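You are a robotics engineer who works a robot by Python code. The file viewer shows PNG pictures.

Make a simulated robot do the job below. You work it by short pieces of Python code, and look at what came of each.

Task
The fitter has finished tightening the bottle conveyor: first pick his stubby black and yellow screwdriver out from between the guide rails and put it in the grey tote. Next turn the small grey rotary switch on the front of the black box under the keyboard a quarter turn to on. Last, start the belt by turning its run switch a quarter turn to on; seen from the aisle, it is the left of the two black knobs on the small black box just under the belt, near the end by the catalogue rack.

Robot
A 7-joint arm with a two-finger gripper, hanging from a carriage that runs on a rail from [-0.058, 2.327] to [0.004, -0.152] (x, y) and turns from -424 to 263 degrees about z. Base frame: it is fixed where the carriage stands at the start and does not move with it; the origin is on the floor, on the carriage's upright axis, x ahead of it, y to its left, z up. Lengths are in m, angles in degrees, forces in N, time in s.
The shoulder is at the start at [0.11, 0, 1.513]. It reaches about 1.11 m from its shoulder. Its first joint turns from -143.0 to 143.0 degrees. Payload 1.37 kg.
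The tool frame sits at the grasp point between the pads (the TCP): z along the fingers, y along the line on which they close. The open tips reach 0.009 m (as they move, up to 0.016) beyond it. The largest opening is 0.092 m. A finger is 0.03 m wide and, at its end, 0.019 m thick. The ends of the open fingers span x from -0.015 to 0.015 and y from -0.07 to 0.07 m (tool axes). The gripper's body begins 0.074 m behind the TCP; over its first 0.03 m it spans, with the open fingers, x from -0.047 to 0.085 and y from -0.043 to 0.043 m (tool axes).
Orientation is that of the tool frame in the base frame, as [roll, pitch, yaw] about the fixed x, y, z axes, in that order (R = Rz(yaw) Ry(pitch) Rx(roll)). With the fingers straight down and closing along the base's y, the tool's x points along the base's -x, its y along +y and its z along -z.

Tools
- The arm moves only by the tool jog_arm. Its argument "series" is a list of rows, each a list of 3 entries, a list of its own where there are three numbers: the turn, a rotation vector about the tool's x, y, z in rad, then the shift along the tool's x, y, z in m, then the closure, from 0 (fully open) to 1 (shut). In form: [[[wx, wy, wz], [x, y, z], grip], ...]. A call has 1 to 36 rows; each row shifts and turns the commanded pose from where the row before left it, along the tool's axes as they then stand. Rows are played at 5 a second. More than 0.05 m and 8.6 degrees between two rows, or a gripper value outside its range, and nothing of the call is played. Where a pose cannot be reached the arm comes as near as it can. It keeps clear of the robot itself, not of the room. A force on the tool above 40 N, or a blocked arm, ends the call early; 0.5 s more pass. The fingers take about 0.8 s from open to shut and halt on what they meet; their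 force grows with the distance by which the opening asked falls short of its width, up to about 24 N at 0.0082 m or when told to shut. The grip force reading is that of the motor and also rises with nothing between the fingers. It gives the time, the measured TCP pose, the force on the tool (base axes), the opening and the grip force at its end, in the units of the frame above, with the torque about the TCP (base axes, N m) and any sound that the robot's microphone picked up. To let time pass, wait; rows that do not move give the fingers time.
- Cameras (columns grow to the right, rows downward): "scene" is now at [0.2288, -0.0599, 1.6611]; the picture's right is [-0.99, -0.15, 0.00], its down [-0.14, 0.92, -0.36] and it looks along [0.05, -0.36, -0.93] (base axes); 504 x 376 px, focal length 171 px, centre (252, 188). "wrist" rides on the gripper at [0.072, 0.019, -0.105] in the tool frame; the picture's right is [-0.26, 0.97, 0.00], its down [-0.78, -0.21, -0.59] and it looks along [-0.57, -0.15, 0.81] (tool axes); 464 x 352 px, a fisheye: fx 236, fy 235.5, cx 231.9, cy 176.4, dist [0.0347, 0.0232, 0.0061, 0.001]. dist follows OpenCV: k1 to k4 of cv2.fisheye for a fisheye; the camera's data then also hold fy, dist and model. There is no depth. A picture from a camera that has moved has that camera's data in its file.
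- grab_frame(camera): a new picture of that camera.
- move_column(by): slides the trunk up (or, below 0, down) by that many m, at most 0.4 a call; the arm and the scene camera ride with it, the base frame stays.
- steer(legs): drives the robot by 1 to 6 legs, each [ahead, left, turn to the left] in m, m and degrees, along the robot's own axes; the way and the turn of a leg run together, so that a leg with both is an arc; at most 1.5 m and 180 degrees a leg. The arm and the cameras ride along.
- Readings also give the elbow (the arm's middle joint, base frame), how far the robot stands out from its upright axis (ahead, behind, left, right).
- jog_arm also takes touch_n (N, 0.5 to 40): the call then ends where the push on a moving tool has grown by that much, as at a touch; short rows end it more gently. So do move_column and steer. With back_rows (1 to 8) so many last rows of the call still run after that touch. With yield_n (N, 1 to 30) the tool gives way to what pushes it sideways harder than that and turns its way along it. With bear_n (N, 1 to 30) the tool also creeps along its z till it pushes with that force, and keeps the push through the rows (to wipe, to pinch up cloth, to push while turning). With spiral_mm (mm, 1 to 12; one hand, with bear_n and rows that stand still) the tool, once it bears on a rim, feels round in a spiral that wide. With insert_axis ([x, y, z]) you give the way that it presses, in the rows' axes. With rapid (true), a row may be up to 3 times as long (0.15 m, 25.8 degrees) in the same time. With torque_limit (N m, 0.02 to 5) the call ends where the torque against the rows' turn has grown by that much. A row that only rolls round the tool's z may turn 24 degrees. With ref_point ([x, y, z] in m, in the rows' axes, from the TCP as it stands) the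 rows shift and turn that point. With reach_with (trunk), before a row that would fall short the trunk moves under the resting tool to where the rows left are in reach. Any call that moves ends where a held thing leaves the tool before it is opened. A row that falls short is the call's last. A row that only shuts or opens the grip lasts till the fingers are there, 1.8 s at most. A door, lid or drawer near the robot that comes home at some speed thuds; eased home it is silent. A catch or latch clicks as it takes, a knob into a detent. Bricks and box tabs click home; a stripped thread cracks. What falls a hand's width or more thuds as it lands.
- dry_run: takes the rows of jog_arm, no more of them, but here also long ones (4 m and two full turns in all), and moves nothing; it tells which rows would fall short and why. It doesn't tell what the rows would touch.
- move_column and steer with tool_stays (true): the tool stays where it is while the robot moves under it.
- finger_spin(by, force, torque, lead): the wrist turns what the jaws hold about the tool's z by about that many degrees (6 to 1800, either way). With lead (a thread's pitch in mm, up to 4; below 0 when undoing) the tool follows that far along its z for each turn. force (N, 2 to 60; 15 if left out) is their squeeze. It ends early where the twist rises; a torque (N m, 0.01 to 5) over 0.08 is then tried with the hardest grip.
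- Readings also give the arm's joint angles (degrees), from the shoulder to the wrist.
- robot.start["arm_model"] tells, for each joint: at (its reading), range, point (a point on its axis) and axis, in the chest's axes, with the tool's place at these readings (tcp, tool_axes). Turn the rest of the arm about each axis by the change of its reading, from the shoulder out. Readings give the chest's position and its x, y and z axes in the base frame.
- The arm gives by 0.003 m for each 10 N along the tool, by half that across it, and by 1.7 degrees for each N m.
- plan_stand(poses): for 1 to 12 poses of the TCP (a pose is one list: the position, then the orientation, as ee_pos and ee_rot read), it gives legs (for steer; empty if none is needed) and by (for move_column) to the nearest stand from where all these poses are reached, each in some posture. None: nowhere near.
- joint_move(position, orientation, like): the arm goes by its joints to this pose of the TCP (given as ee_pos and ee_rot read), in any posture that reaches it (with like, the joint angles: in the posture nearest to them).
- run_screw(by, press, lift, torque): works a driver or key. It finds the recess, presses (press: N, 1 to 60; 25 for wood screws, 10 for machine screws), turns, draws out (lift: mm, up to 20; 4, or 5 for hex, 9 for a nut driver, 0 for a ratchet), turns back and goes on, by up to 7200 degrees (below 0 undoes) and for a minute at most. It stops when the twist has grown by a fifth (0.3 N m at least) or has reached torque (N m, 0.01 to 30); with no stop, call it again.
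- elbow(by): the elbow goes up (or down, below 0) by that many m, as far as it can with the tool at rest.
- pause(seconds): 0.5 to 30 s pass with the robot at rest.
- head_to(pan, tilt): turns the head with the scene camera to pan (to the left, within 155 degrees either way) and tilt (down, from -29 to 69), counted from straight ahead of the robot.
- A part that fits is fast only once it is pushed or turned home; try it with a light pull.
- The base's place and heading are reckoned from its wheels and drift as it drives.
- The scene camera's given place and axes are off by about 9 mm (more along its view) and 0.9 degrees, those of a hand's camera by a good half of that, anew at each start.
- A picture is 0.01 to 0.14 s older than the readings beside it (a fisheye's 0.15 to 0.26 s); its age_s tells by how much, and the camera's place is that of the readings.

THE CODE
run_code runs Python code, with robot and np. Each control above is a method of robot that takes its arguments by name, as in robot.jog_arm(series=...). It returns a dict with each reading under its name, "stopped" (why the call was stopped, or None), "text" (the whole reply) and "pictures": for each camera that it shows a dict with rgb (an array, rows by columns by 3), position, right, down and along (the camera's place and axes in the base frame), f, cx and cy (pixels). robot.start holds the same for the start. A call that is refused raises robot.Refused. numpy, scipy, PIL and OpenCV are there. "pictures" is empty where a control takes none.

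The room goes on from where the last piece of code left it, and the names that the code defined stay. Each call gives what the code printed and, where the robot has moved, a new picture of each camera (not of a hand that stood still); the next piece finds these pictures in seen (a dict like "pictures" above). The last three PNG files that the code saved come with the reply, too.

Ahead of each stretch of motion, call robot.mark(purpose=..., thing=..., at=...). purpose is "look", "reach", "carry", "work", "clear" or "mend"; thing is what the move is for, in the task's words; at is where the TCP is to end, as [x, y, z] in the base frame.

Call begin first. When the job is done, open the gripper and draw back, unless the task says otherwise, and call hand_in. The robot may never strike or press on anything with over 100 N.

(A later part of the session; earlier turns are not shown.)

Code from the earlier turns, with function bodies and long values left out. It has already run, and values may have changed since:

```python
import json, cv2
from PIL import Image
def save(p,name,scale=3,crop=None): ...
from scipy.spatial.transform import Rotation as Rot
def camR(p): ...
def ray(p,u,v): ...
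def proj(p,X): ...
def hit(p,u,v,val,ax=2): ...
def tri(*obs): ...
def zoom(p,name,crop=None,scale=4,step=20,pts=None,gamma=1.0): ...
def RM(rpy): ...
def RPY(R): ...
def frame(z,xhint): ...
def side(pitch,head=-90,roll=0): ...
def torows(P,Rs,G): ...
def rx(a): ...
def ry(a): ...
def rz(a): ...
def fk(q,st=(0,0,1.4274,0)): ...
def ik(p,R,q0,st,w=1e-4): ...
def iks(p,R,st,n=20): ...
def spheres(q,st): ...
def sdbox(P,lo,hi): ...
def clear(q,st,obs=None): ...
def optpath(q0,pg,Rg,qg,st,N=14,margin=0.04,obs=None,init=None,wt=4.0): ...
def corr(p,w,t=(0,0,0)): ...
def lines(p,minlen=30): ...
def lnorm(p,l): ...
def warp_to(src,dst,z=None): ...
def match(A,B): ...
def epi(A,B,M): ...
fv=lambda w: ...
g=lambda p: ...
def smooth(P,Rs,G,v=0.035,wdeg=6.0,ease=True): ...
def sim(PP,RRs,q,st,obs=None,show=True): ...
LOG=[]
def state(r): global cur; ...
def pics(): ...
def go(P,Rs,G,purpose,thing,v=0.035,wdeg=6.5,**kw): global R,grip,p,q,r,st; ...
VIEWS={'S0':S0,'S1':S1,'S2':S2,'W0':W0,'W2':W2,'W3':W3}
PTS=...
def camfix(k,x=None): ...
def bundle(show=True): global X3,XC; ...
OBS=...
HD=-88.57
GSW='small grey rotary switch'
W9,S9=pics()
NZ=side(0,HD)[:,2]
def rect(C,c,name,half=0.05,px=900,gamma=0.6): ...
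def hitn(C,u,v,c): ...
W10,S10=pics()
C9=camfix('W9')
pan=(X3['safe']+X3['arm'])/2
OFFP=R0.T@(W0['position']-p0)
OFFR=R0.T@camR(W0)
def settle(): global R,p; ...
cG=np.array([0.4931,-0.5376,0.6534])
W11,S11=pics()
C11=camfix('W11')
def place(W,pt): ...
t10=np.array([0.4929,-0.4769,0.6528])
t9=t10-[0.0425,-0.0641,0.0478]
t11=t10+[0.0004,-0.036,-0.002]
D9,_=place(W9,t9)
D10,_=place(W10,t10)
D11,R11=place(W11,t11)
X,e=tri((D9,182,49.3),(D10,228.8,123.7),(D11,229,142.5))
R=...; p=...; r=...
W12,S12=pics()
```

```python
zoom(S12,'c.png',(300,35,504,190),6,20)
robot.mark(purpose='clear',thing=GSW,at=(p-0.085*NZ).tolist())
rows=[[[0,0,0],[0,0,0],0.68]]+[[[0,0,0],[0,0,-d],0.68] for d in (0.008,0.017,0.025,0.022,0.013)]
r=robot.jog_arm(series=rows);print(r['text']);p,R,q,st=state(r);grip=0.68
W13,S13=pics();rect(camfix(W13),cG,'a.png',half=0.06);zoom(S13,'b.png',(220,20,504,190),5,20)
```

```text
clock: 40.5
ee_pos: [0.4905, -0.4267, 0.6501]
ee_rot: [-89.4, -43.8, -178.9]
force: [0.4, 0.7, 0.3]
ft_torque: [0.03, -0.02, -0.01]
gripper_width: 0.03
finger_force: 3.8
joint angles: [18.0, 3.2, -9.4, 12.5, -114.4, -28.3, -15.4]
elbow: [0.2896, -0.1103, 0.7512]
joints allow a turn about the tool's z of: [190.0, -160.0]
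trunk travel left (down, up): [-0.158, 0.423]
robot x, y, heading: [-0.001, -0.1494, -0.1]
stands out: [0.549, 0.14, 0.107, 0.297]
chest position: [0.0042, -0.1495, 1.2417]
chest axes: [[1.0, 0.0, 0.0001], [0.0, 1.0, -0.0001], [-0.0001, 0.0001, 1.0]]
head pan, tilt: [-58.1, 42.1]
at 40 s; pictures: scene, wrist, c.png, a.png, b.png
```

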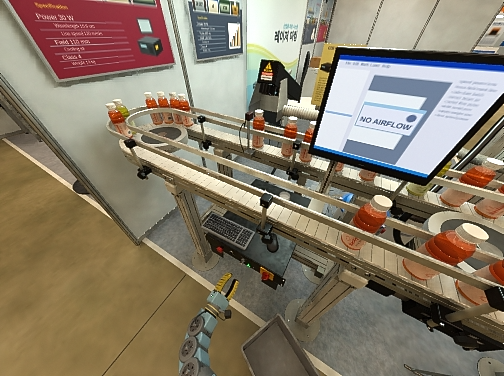

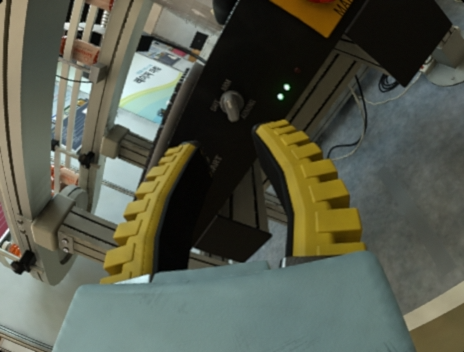

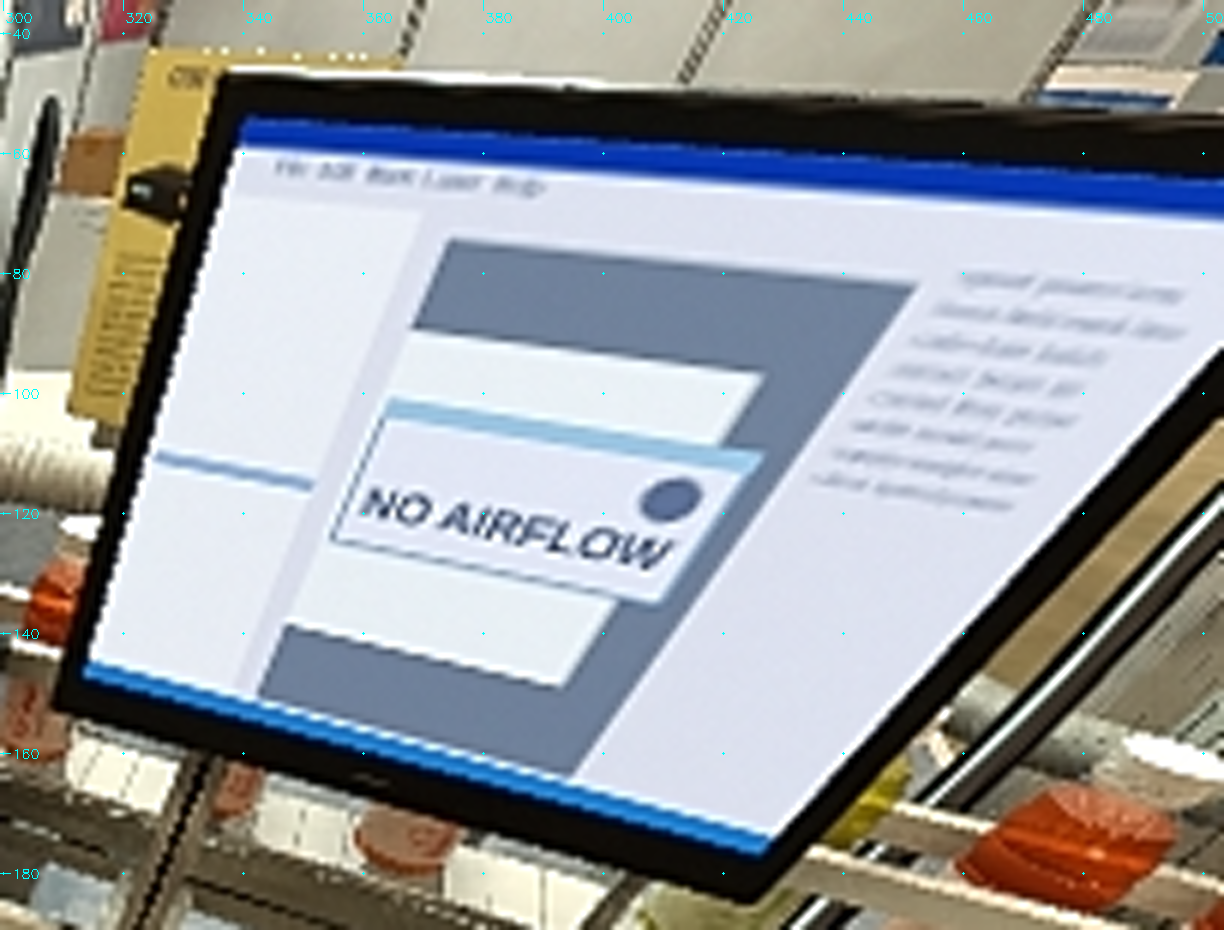

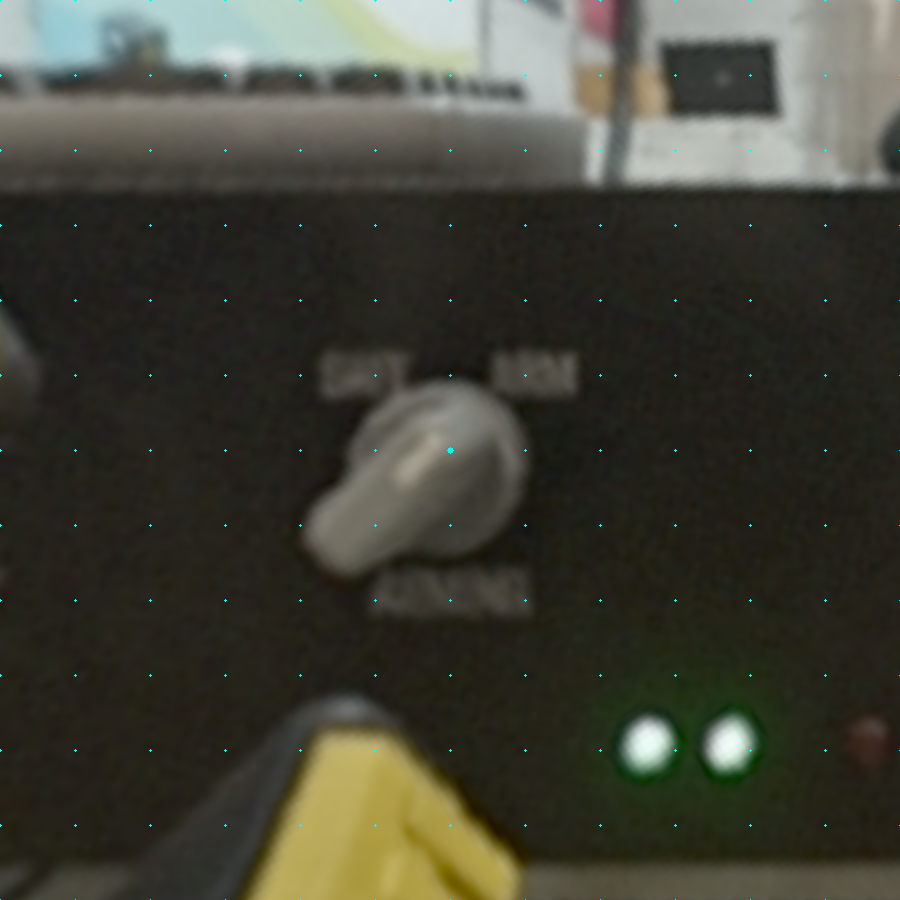

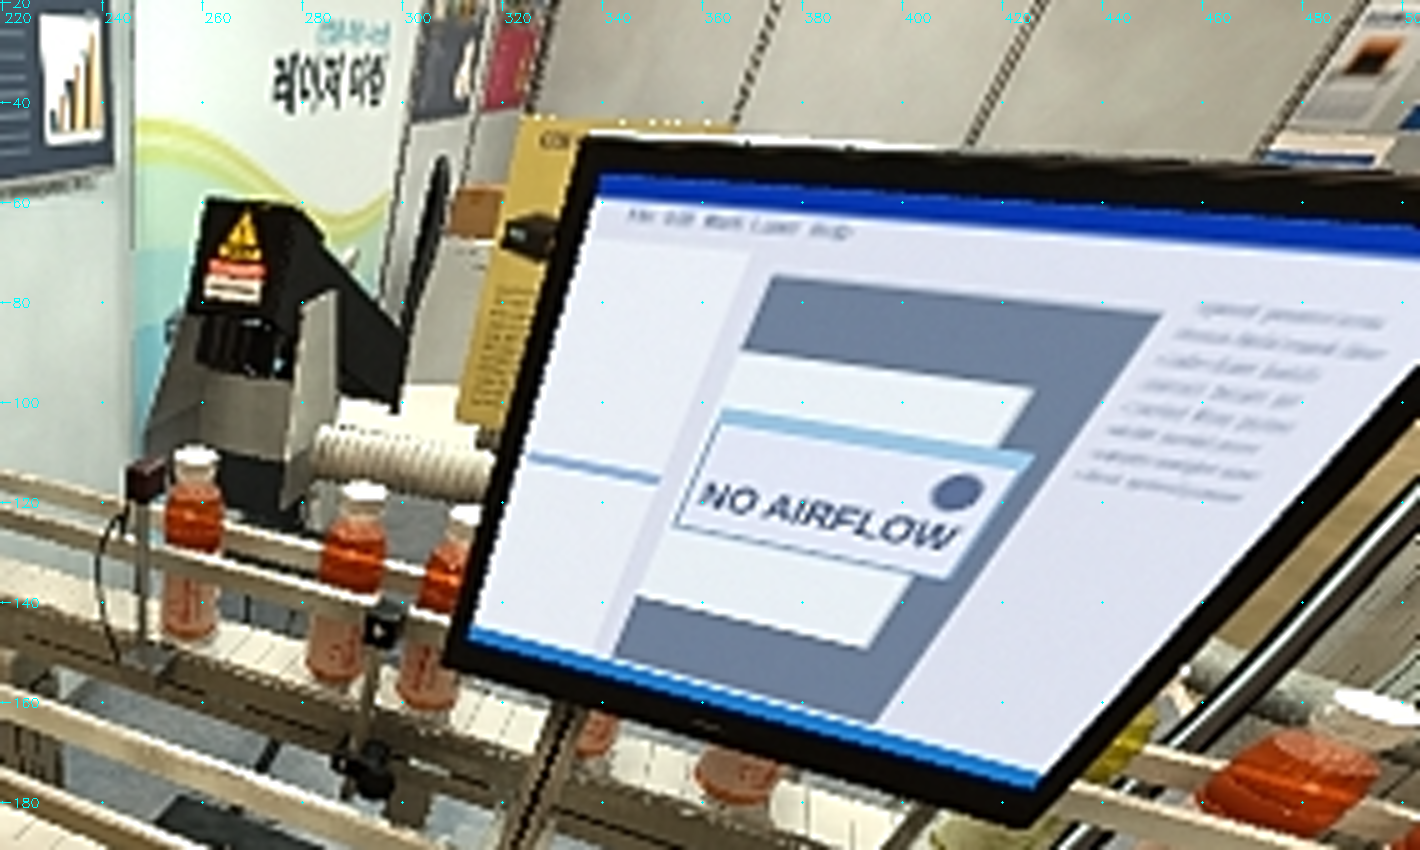

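```python
OBS['br0']=([-0.21,-0.6,0.915],[-0.10,-0.52,1.14]);OBS['sbox']=([-0.27,-0.7,0.84],[-0.085,-0.56,0.93]);OBS['leg']=([0.03,-0.7,0],[0.18,-0.56,0.95])
pv=np.array([-0.075,-0.45,0.845]);Rv=side(3,-96,-12)
for by in (0.22,0.26):
    stx=(st[0],st[1],st[2]+by,st[3])
    qv,e=ik(pv,Rv,np.array([100,-4,15,16,-170,-18,20.]),stx);print(qv,e)
    Qc,c=optpath(q,pv,Rv,qv,stx,N=10,margin=0.06);print(c)
    for x in Qc:
        a,B_,pts=fk(x,stx);cl=clear(x,stx);k=min(cl,key=cl.get);print(np.round(x),a.round(3),B_[:,2].round(2),k,cl[k],pts[:,0].min().round(2),pts[:,1].max().round(2))
    print(ik(np.array([-0.147,-0.57,0.88]),side(0,HD,-45),Qc[-1],stx))
```

```text
[ 100.9883  -10.6979   15.7252   19.7569 -163.9771  -13.2999    2.9087] 5.1838875283277154e-08
0.40827638587419895
[  18.    3.   -9.   12. -114.  -28.  -15.] [ 0.493 -0.429  0.872] [ 0.03 -1.    0.01] br 0.106 0.11 -0.11
[  17.    1.   -8.   14. -114.  -28.  -19.] [ 0.438 -0.433  0.861] [-0.   -1.    0.04] br 0.085 0.11 -0.11
[  16.   -1.   -7.   15. -113.  -29.  -23.] [ 0.382 -0.437  0.852] [-0.02 -1.    0.06] br 0.083 0.11 -0.11
[  15.   -3.   -6.   16. -111.  -29.  -26.] [ 0.326 -0.44   0.844] [-0.03 -1.    0.08] br 0.086 0.07 -0.1
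[  14.   -6.   -4.   17. -109.  -29.  -29.] [ 0.269 -0.443  0.839] [-0.04 -1.    0.08] br 0.107 0.04 -0.1
[  14.   -8.   -3.   18. -106.  -29.  -32.] [ 0.212 -0.445  0.835] [-0.05 -1.    0.08] leg 0.103 0.01 -0.1
[  13.  -10.   -2.   19. -103.  -29.  -35.] [ 0.154 -0.447  0.833] [-0.06 -1.    0.07] leg 0.099 -0.03 -0.11
[ 12. -12.  -0.  20. -99. -29. -38.] [ 0.097 -0.448  0.834] [-0.06 -1.    0.06] leg 0.096 -0.07 -0.11
[ 12. -15.   1.  21. -95. -29. -41.] [ 0.039 -0.449  0.835] [-0.07 -1.    0.03] leg 0.095 -0.1 -0.11
[ 11. -17.   2.  22. -90. -29. -43.] [-0.018 -0.45   0.839] [-0.09 -1.   -0.01] leg 0.094 -0.14 -0.11
[ 11. -19.   3.  23. -85. -28. -45.] [-0.075 -0.45   0.845] [-0.1  -0.99 -0.05] br0 0.082 -0.17 -0.12
(array([ -0.9445, -21.586 ,  11.1468,  19.6247, -68.6797, -28.505 , -59.5364]), np.float64(5.793866877989585e-07))
[  94.6611   -9.2513   13.12     16.3002 -164.      -15.9597    1.3943] 2.400928014664104e-08
0.3800658048106519
[  18.    3.   -9.   12. -114.  -28.  -15.] [ 0.493 -0.429  0.912] [ 0.03 -1.    0.01] br 0.087 0.11 -0.11
[  18.    1.   -8.   13. -114.  -29.  -18.] [ 0.438 -0.434  0.897] [ 0.   -1.    0.03] br 0.078 0.11 -0.11
[  17.   -1.   -7.   14. -113.  -29.  -21.] [ 0.383 -0.438  0.883] [-0.02 -1.    0.06] br 0.071 0.11 -0.11
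[  17.   -3.   -6.   15. -112.  -29.  -23.] [ 0.327 -0.442  0.872] [-0.03 -1.    0.07] br 0.071 0.08 -0.11
[  17.   -5.   -4.   16. -110.  -29.  -26.] [ 0.27  -0.445  0.862] [-0.04 -1.    0.08] br 0.094 0.05 -0.1
[  16.   -7.   -3.   17. -108.  -29.  -28.] [ 0.213 -0.447  0.854] [-0.05 -1.    0.08] leg 0.101 0.02 -0.1
[  16.   -9.   -2.   17. -105.  -28.  -30.] [ 0.156 -0.449  0.848] [-0.06 -1.    0.07] leg 0.097 -0.01 -0.1
[  16.  -11.   -0.   18. -102.  -28.  -32.] [ 0.098 -0.45   0.845] [-0.06 -1.    0.05] leg 0.095 -0.04 -0.1
[ 16. -13.   1.  18. -98. -28. -34.] [ 0.04  -0.451  0.843] [-0.07 -1.    0.02] leg 0.093 -0.08 -0.1
[ 16. -15.   3.  19. -94. -28. -36.] [-0.017 -0.451  0.843] [-0.09 -1.   -0.01] leg 0.094 -0.11 -0.11
[ 15. -16.   4.  19. -89. -27. -38.] [-0.075 -0.45   0.845] [-0.1  -0.99 -0.05] br0 0.082 -0.14 -0.11
(array([  5.221 , -17.8696,  11.2812,  15.1423, -76.9216, -26.0562, -52.5287]), np.float64(5.650849444151873e-07))
at 40 s; pictures: none, as the robot has not moved
```

```python
RSW='run switch of the belt'
robot.mark(purpose='look',thing=RSW,at=p.tolist())
r=robot.head_to(pan=-122,tilt=45)
S14=robot.grab_frame(camera='scene')['pictures']['scene']
robot.mark(purpose='reach',thing=RSW,at=(p+[0,0,0.24]).tolist())
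r=robot.move_column(by=0.24);print(r['text']);p,R,q,st=state(r)
W15,S15=pics();zoom(S14,'a.png',scale=3,gamma=0.8);zoom(S15,'b.png',scale=3,gamma=0.8)
u=proj(camfix(S14),X3['knobL']);print(u);u=u.astype(int)
zoom(S14,'c.png',(u[0]-45,u[1]-50,u[0]+55,u[1]+30),12,10,gamma=0.5)
```

```text
clock: 45.5
ee_pos: [0.4923, -0.4277, 0.8892]
ee_rot: [-89.4, -43.9, -178.9]
force: [0.7, 0.8, -0.8]
ft_torque: [0.01, 0.02, 0.0]
gripper_width: 0.03
finger_force: 2.5
joint angles: [19.8, 3.1, -10.1, 12.3, -116.4, -28.2, -15.0]
elbow: [0.2907, -0.1084, 0.9925]
trunk travel left (down, up): [-0.398, 0.183]
robot x, y, heading: [-0.001, -0.1494, -0.1]
stands out: [0.55, 0.14, 0.11, 0.296]
chest position: [0.0037, -0.1495, 1.4797]
chest axes: [[1.0, 0.0, -0.0001], [0.0, 1.0, 0.0], [0.0001, 0.0, 1.0]]
head pan, tilt: [-121.9, 45.0]
[268.7977 209.3692]
at 46 s; pictures: scene, wrist, a.png, b.png, c.png
```

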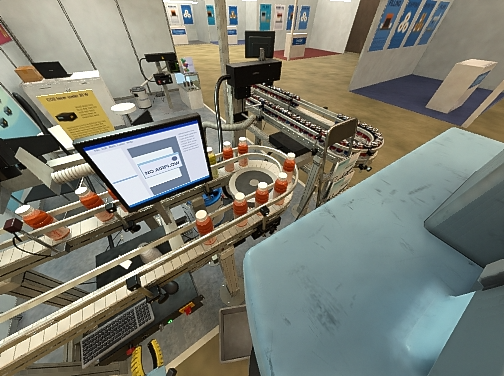

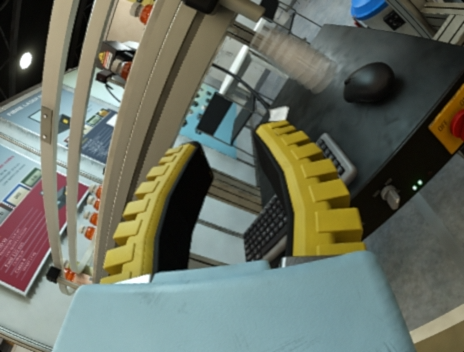

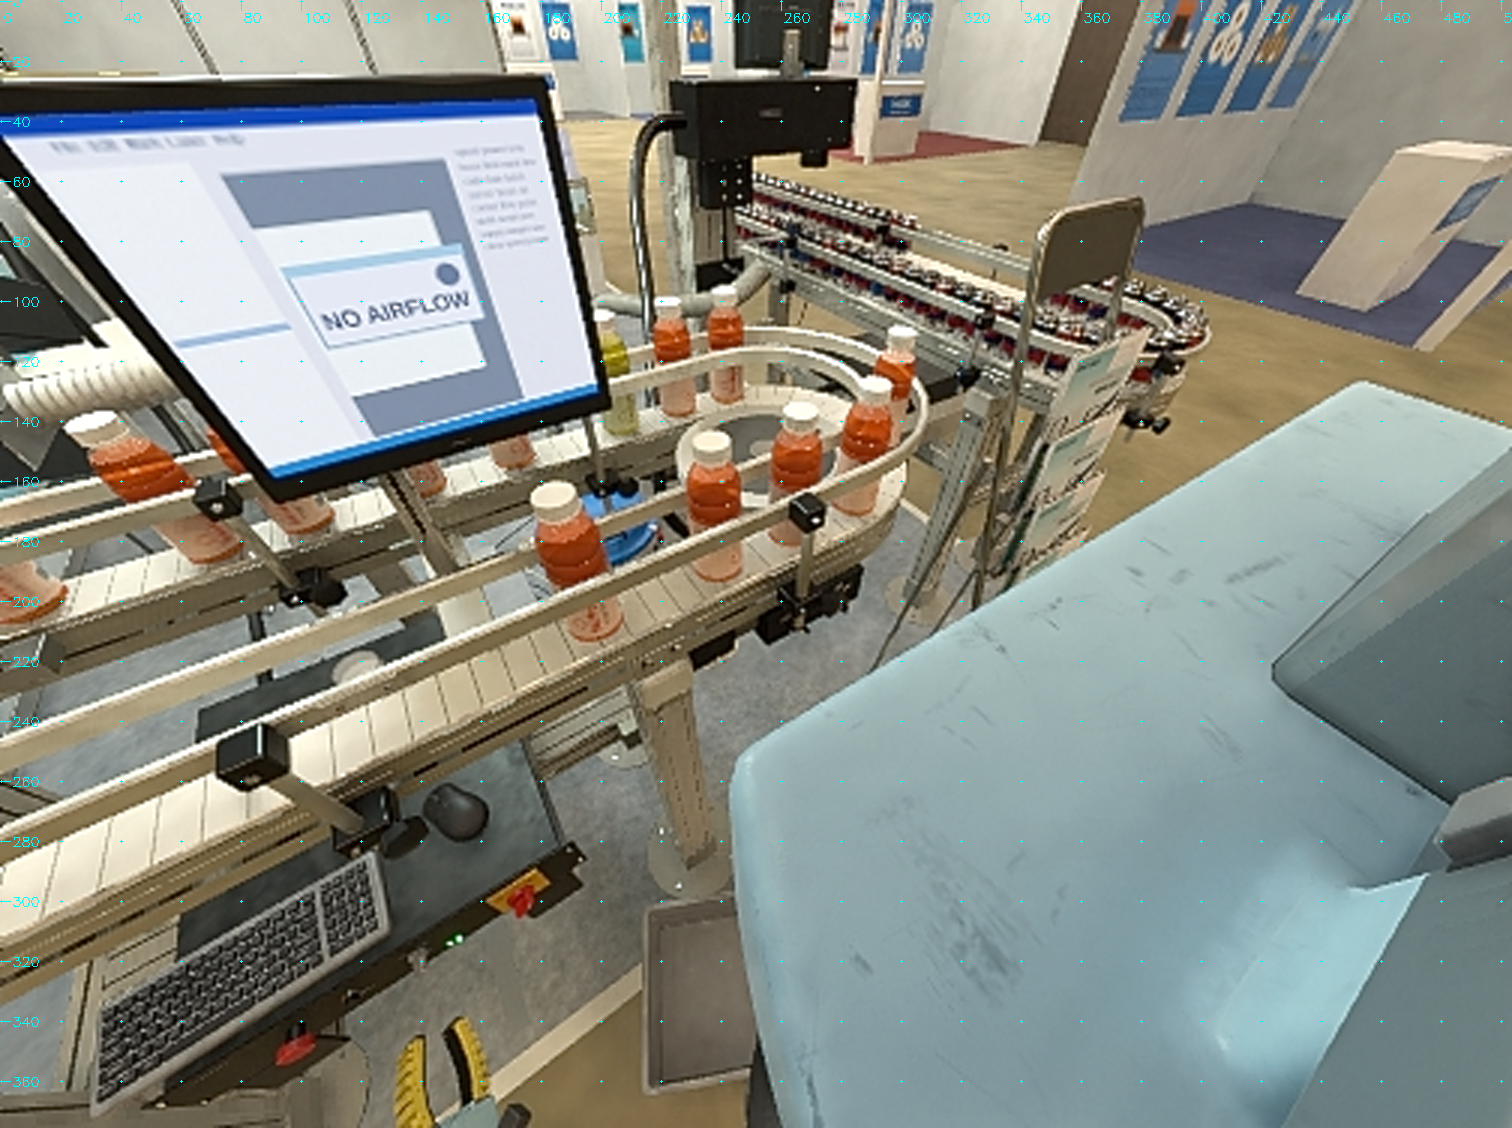

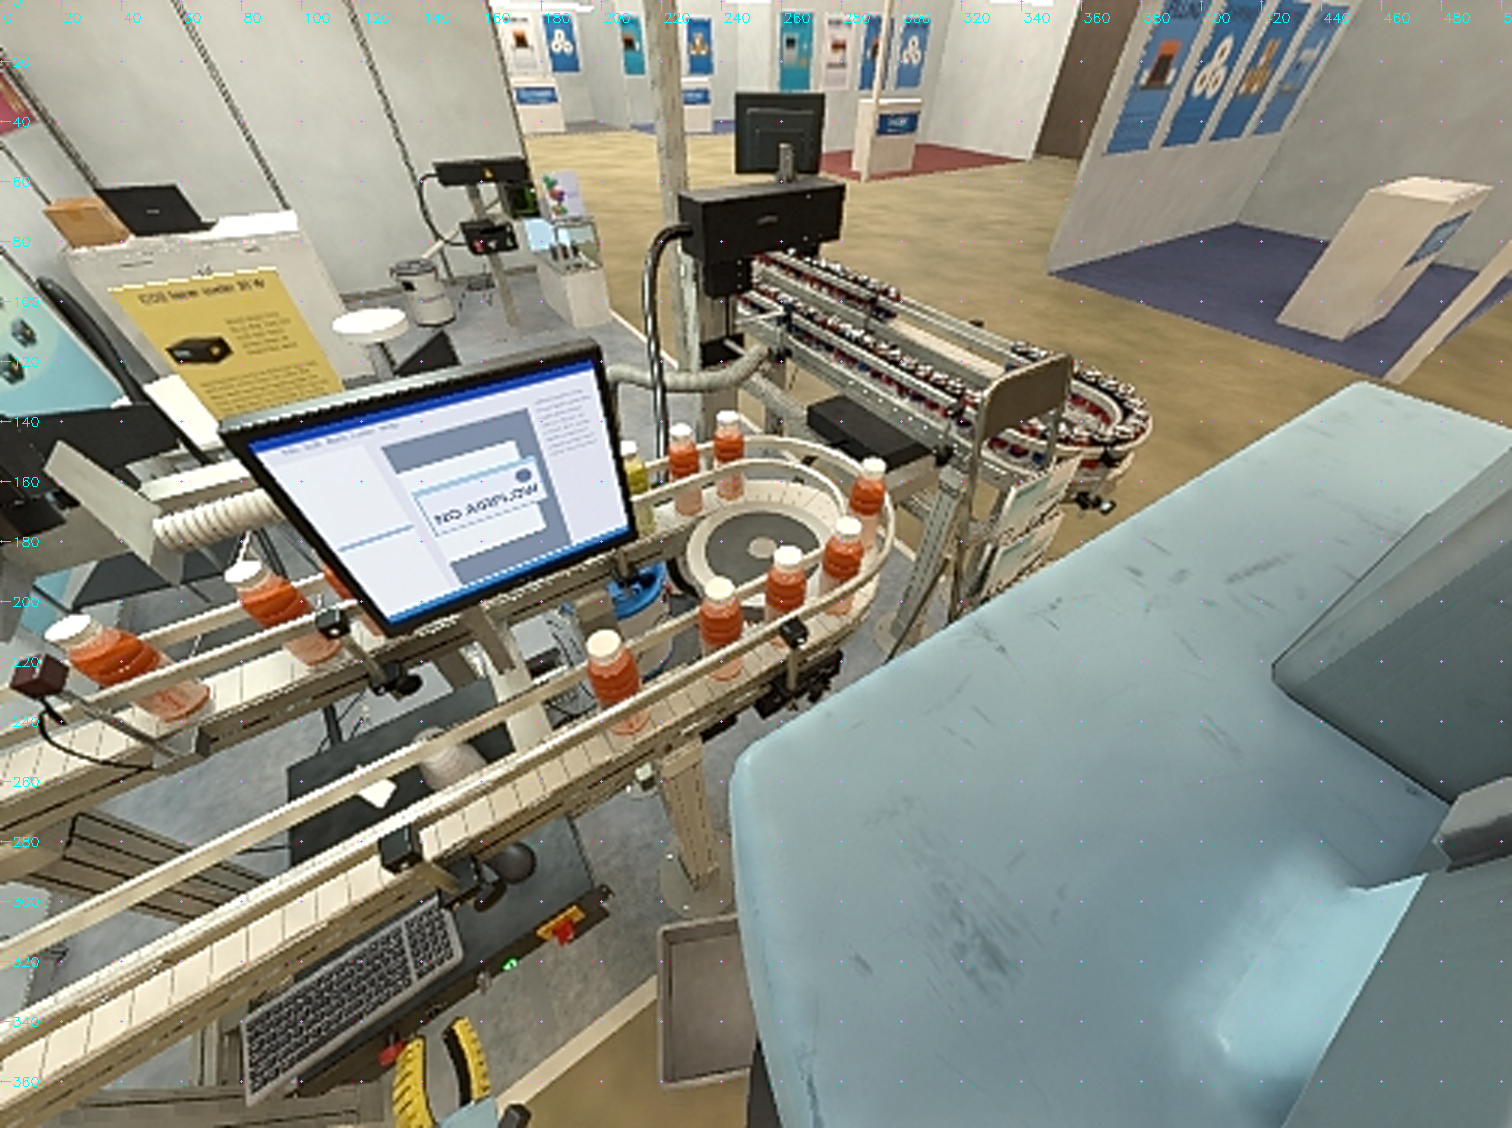

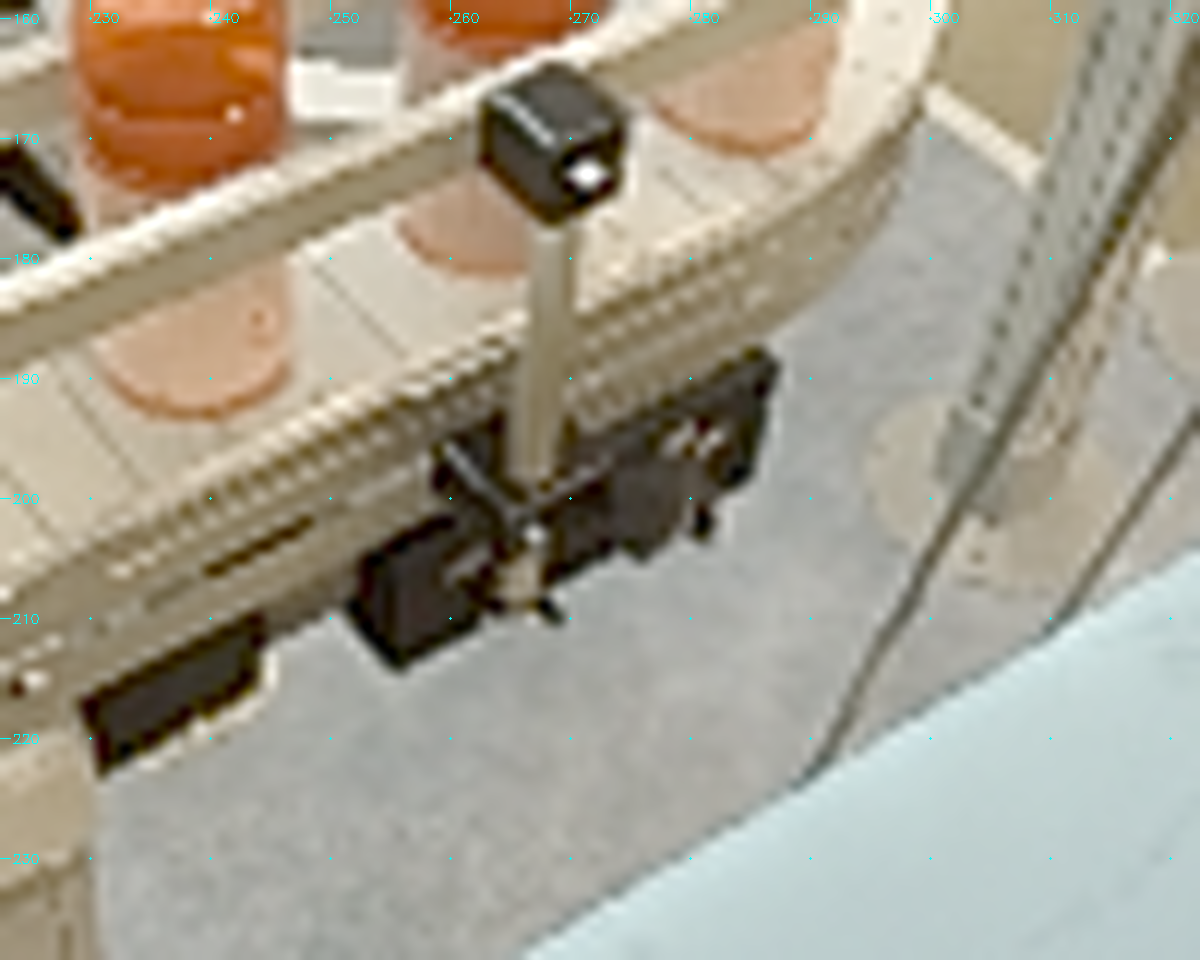

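```python
A=camfix(S14);B=camfix(S15)
rk=[tri((A,348,72),(B,328,129))[0],tri((A,381,67),(B,358,118))[0],tri((A,357,116),(B,337,163))[0]];print(rk)
print('post end',hit(A,265.5,209,-0.565,1),'star',hit(A,276,203,-0.545,1))
pv=np.array([-0.085,-0.455,0.84]);Rv=side(3,-96,-5)
qv,e=ik(pv,Rv,np.array([13,-17,4,21,-87,-27,-40.]),st)
Qc,c=optpath(q,pv,Rv,qv,st,N=8,margin=0.06)
F=[fk(x,st) for x in Qc];Pc=[f[0] for f in F[1:]];Rc=[f[1] for f in F[1:]]
print(min(min(clear(x,st).values()) for x in Qc))
if max(x[0] for x in rk)<-0.42:
    go(Pc,Rc,[0.68]*8,'reach',RSW,v=0.042,wdeg=7)
    W16,S16=pics();zoom(W16,'a.png',scale=3,gamma=0.7)
    rect(camfix(W16),[-0.147,-0.59,0.88],'b.png',half=0.09)
```

```text
[array([-0.5731, -0.6839,  1.3553]), array([-0.844 , -0.697 ,  1.3464]), array([-0.5678, -0.5692,  1.223 ])]
post end [-0.1253 -0.565   0.9061] star [-0.1629 -0.545   0.9447]
0.077
16 every row is in reach
clock: 49.2
ee_pos: [-0.0847, -0.4546, 0.8393]
ee_rot: [124.8, -84.1, -40.3]
force: [-0.8, -0.1, 0.2]
ft_torque: [0.01, 0.02, -0.03]
gripper_width: 0.03
finger_force: 2.5
joint angles: [36.6, -16.1, 10.7, 19.1, -96.0, -22.7, -28.5]
elbow: [-0.1255, -0.0875, 1.038]
joints allow a turn about the tool's z of: [200.0, -180.0]
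trunk travel left (down, up): [-0.398, 0.183]
robot x, y, heading: [-0.001, -0.1494, -0.1]
stands out: [0.308, 0.205, 0.167, 0.326]
chest position: [0.0035, -0.1494, 1.4815]
chest axes: [[1.0, 0.0, 0.0001], [0.0, 1.0, 0.0], [-0.0001, 0.0, 1.0]]
head pan, tilt: [-121.9, 45.0]
at 49 s; pictures: scene, wrist, a.png, b.png
```

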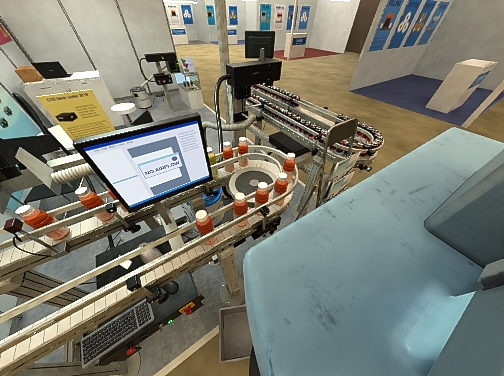

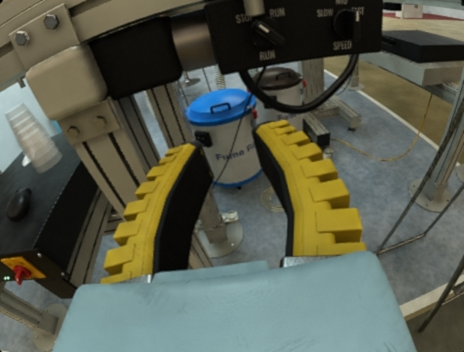

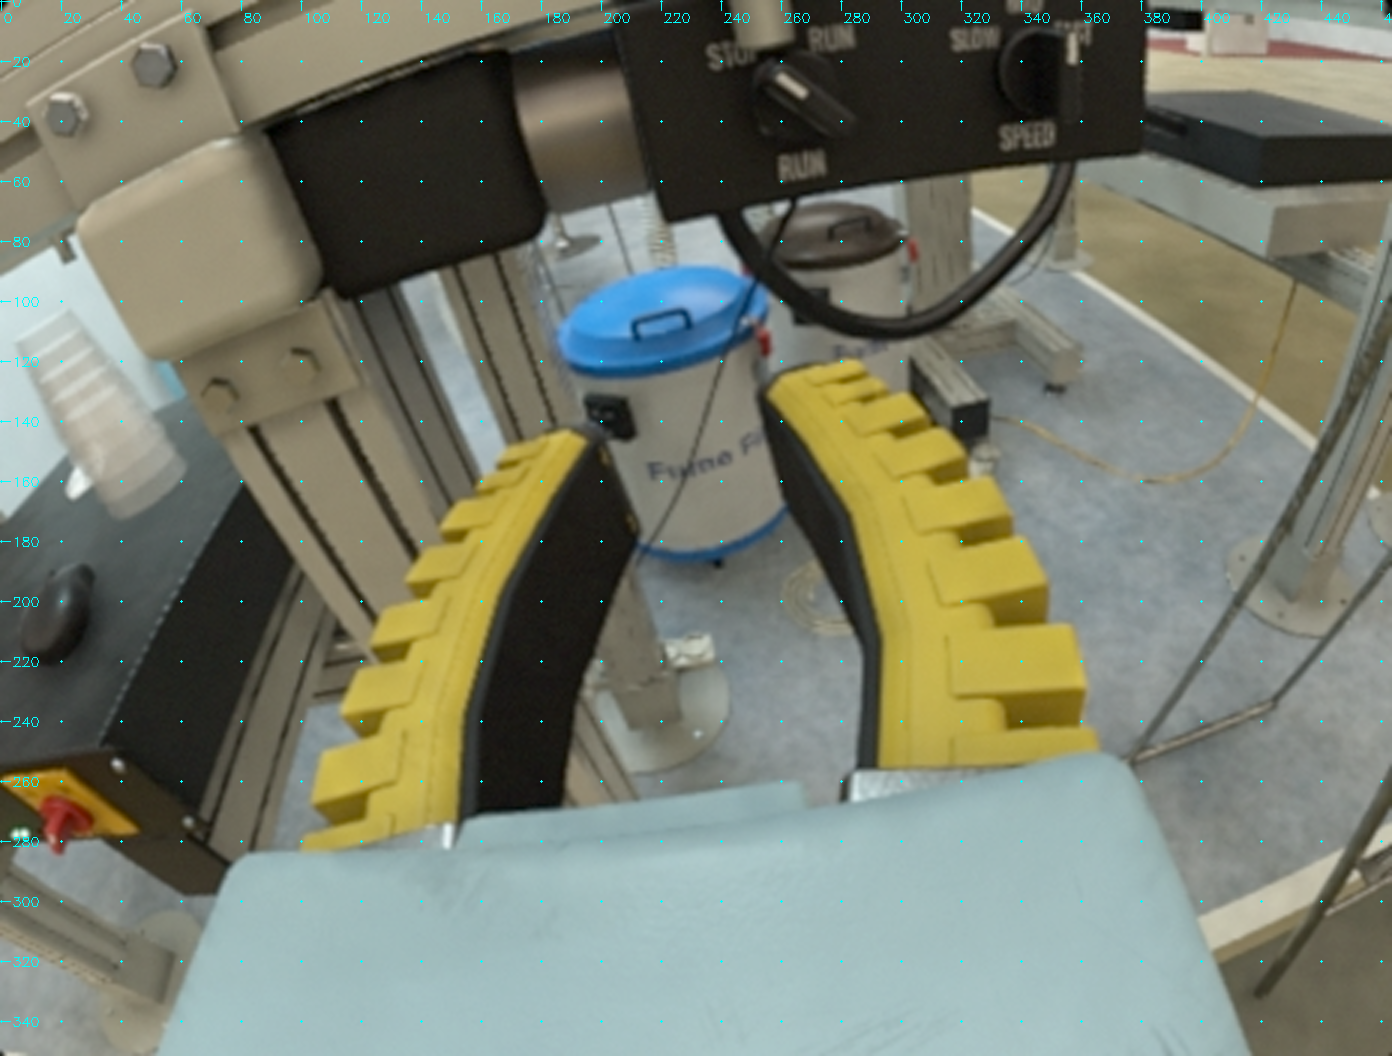

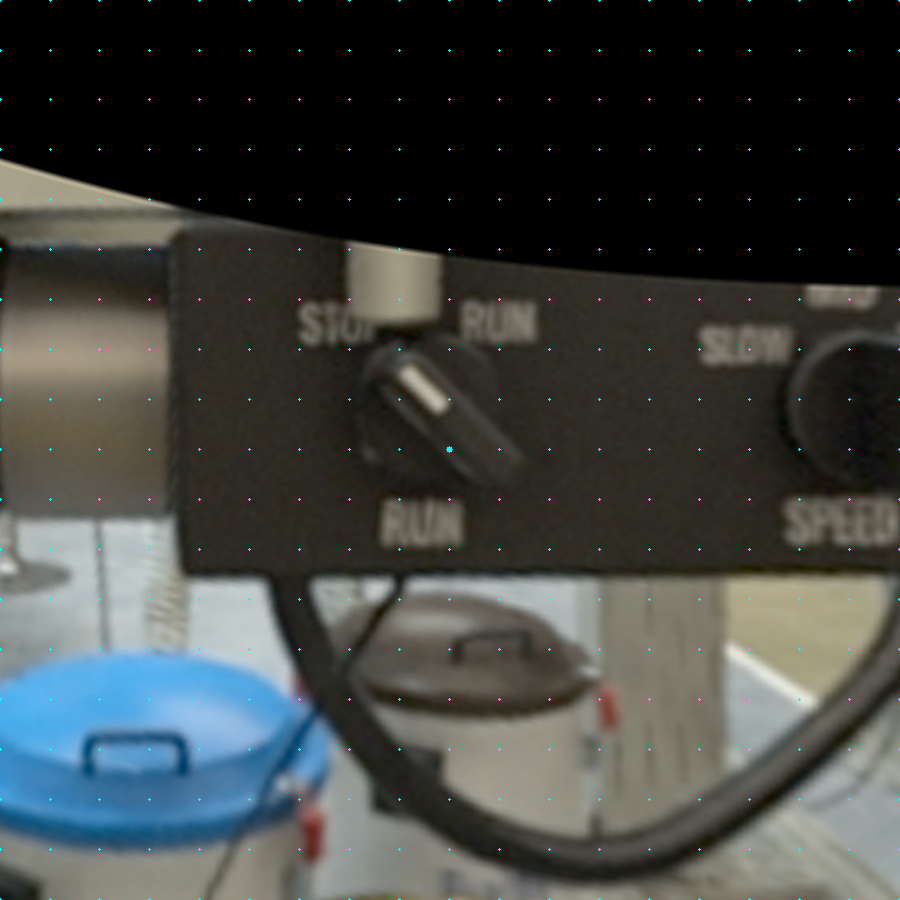

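```python
VIEWS.update(W16=W16,S14=S14,S15=S15)
PTS['sboxBL'].update(W16=(221.5,73.5),S14=(256,214.3))
PTS['sboxBR']={'W16':(380.5,51),'S2':(425.5,311.7),'S14':(285.5,198)}
PTS['scrBR']['W16']=(62.5,273.8)
PTS['hex1']={'W16':(21.5,38.5),'S7':(378,242.5)};PTS['hex2']={'W16':(51,21.5),'S7':(396,249.5)}
PTS['foot']['W16']=(377,253)
bundle(['sboxBL','sboxBR','hex1','hex2','knobL','foot'])
C16=camfix('W16')
# post axis from planes through its centre line in several views
def vplane(C,u):
    o,d=ray(C,*u);n=np.array([d[1],-d[0]]);n/=np.linalg.norm(n);return n,n@o[:2]
pl=[vplane(C16,(253.7,8)),vplane(camfix('S14'),(267.6,192)),vplane(camfix('S2'),(410,283))]
ax=np.linalg.lstsq(np.array([a for a,b in pl])*[[3],[1],[1]],np.array([b for a,b in pl])*[3,1,1],rcond=None)[0];print('post',ax,[a@ax-b for a,b in pl])
print('post bottom',hit(C16,254.5,16,ax[1],1),hit(C16,243.5,8,ax[1],1),hit(C16,263.5,7,ax[1],1))
c=camfix(W12);U,_,Vt=np.linalg.svd(camR(W12)@OFFR.T);R12=U@Vt;p12=W12['position']-R12@OFFP
T=dict(c);T['position']=R12.T@(c['position']-p12)
for k in('right','down','along'):T[k]=R12.T@c[k]
px=1000;yy,zz=np.meshgrid(np.linspace(-.05,.05,px),np.linspace(0.02,-0.08,px))
m=proj(T,np.c_[np.full(px*px,0.015),yy.ravel(),zz.ravel()]).reshape(px,px,2).astype(np.float32)
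im=cv2.remap((255*(W12['rgb']/255.)**.7).astype(np.uint8),m[...,0],m[...,1],cv2.INTER_CUBIC)
for i in range(0,1001,100):
    cv2.line(im,(i,0),(i,999),(0,200,200),1);cv2.line(im,(0,i),(999,i),(0,200,200),1);cv2.putText(im,str(20-i//10),(2,i+14),0,.5,(255,255,255));cv2.putText(im,str(i//10-50),(i+2,30),0,.5,(255,255,255))
Image.fromarray(im).save('a.png');zoom(W16,'b.png',(225,0,305,70),14,10,gamma=0.45)
zoom(S12,'c.png',(215,248,260,298),20,10)
```

```text
scene [-0.7361  1.1488 -0.297 ] [ 0.0014  0.0039 -0.0183] wrist [-1.1429 -0.8569  0.3774] [ 0.005  -0.0005  0.0011] sd [0.1297 0.1512 0.1155] [0.001  0.0012 0.001 ]
foot [-0.5752 -0.7673 -0.0314] [0.016 0.011 0.024] {'W2': [0.1, -1.6], 'S2': [0.8, -0.0], 'S0': [0.8, 0.3], 'W16': [-6.1, 1.7]}
knobL [-0.1503 -0.5689  0.8837] [0.005 0.004 0.006] {'S2': [0.0, -0.1], 'S7': [-0.0, 0.1], 'S6': [-0.0, -0.0]}
sboxBL [-0.0944 -0.5925  0.8545] [0.001 0.002 0.001] {'S2': [-0.0, 0.4], 'S7': [0.2, 0.1], 'S6': [0.0, -0.7], 'W16': [0.0, -0.0], 'S14': [-0.4, 0.3]}
sboxBR [-0.283  -0.5995  0.8526] [0.003 0.003 0.002] {'W16': [0.1, -0.0], 'S2': [-0.2, -0.2], 'S14': [-0.0, -0.0]}
hex1 [ 0.094  -0.5906  0.9592] [0.002 0.002 0.001] {'W16': [0.0, -0.0], 'S7': [-0.0, 0.0]}
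hex2 [ 0.0537 -0.5921  0.9597] [0.002 0.002 0.001] {'W16': [0.0, -0.1], 'S7': [-0.1, 0.1]}
post [-0.133  -0.5704] [np.float64(1.4286566330200257e-05), np.float64(0.0010506945717778104), np.float64(-0.0011629590753559904)]
post bottom [-0.1325 -0.5704  0.9058] [-0.1245 -0.5704  0.9141] [-0.1414 -0.5704  0.9123]
at 49 s; pictures: a.png, b.png, c.png
```

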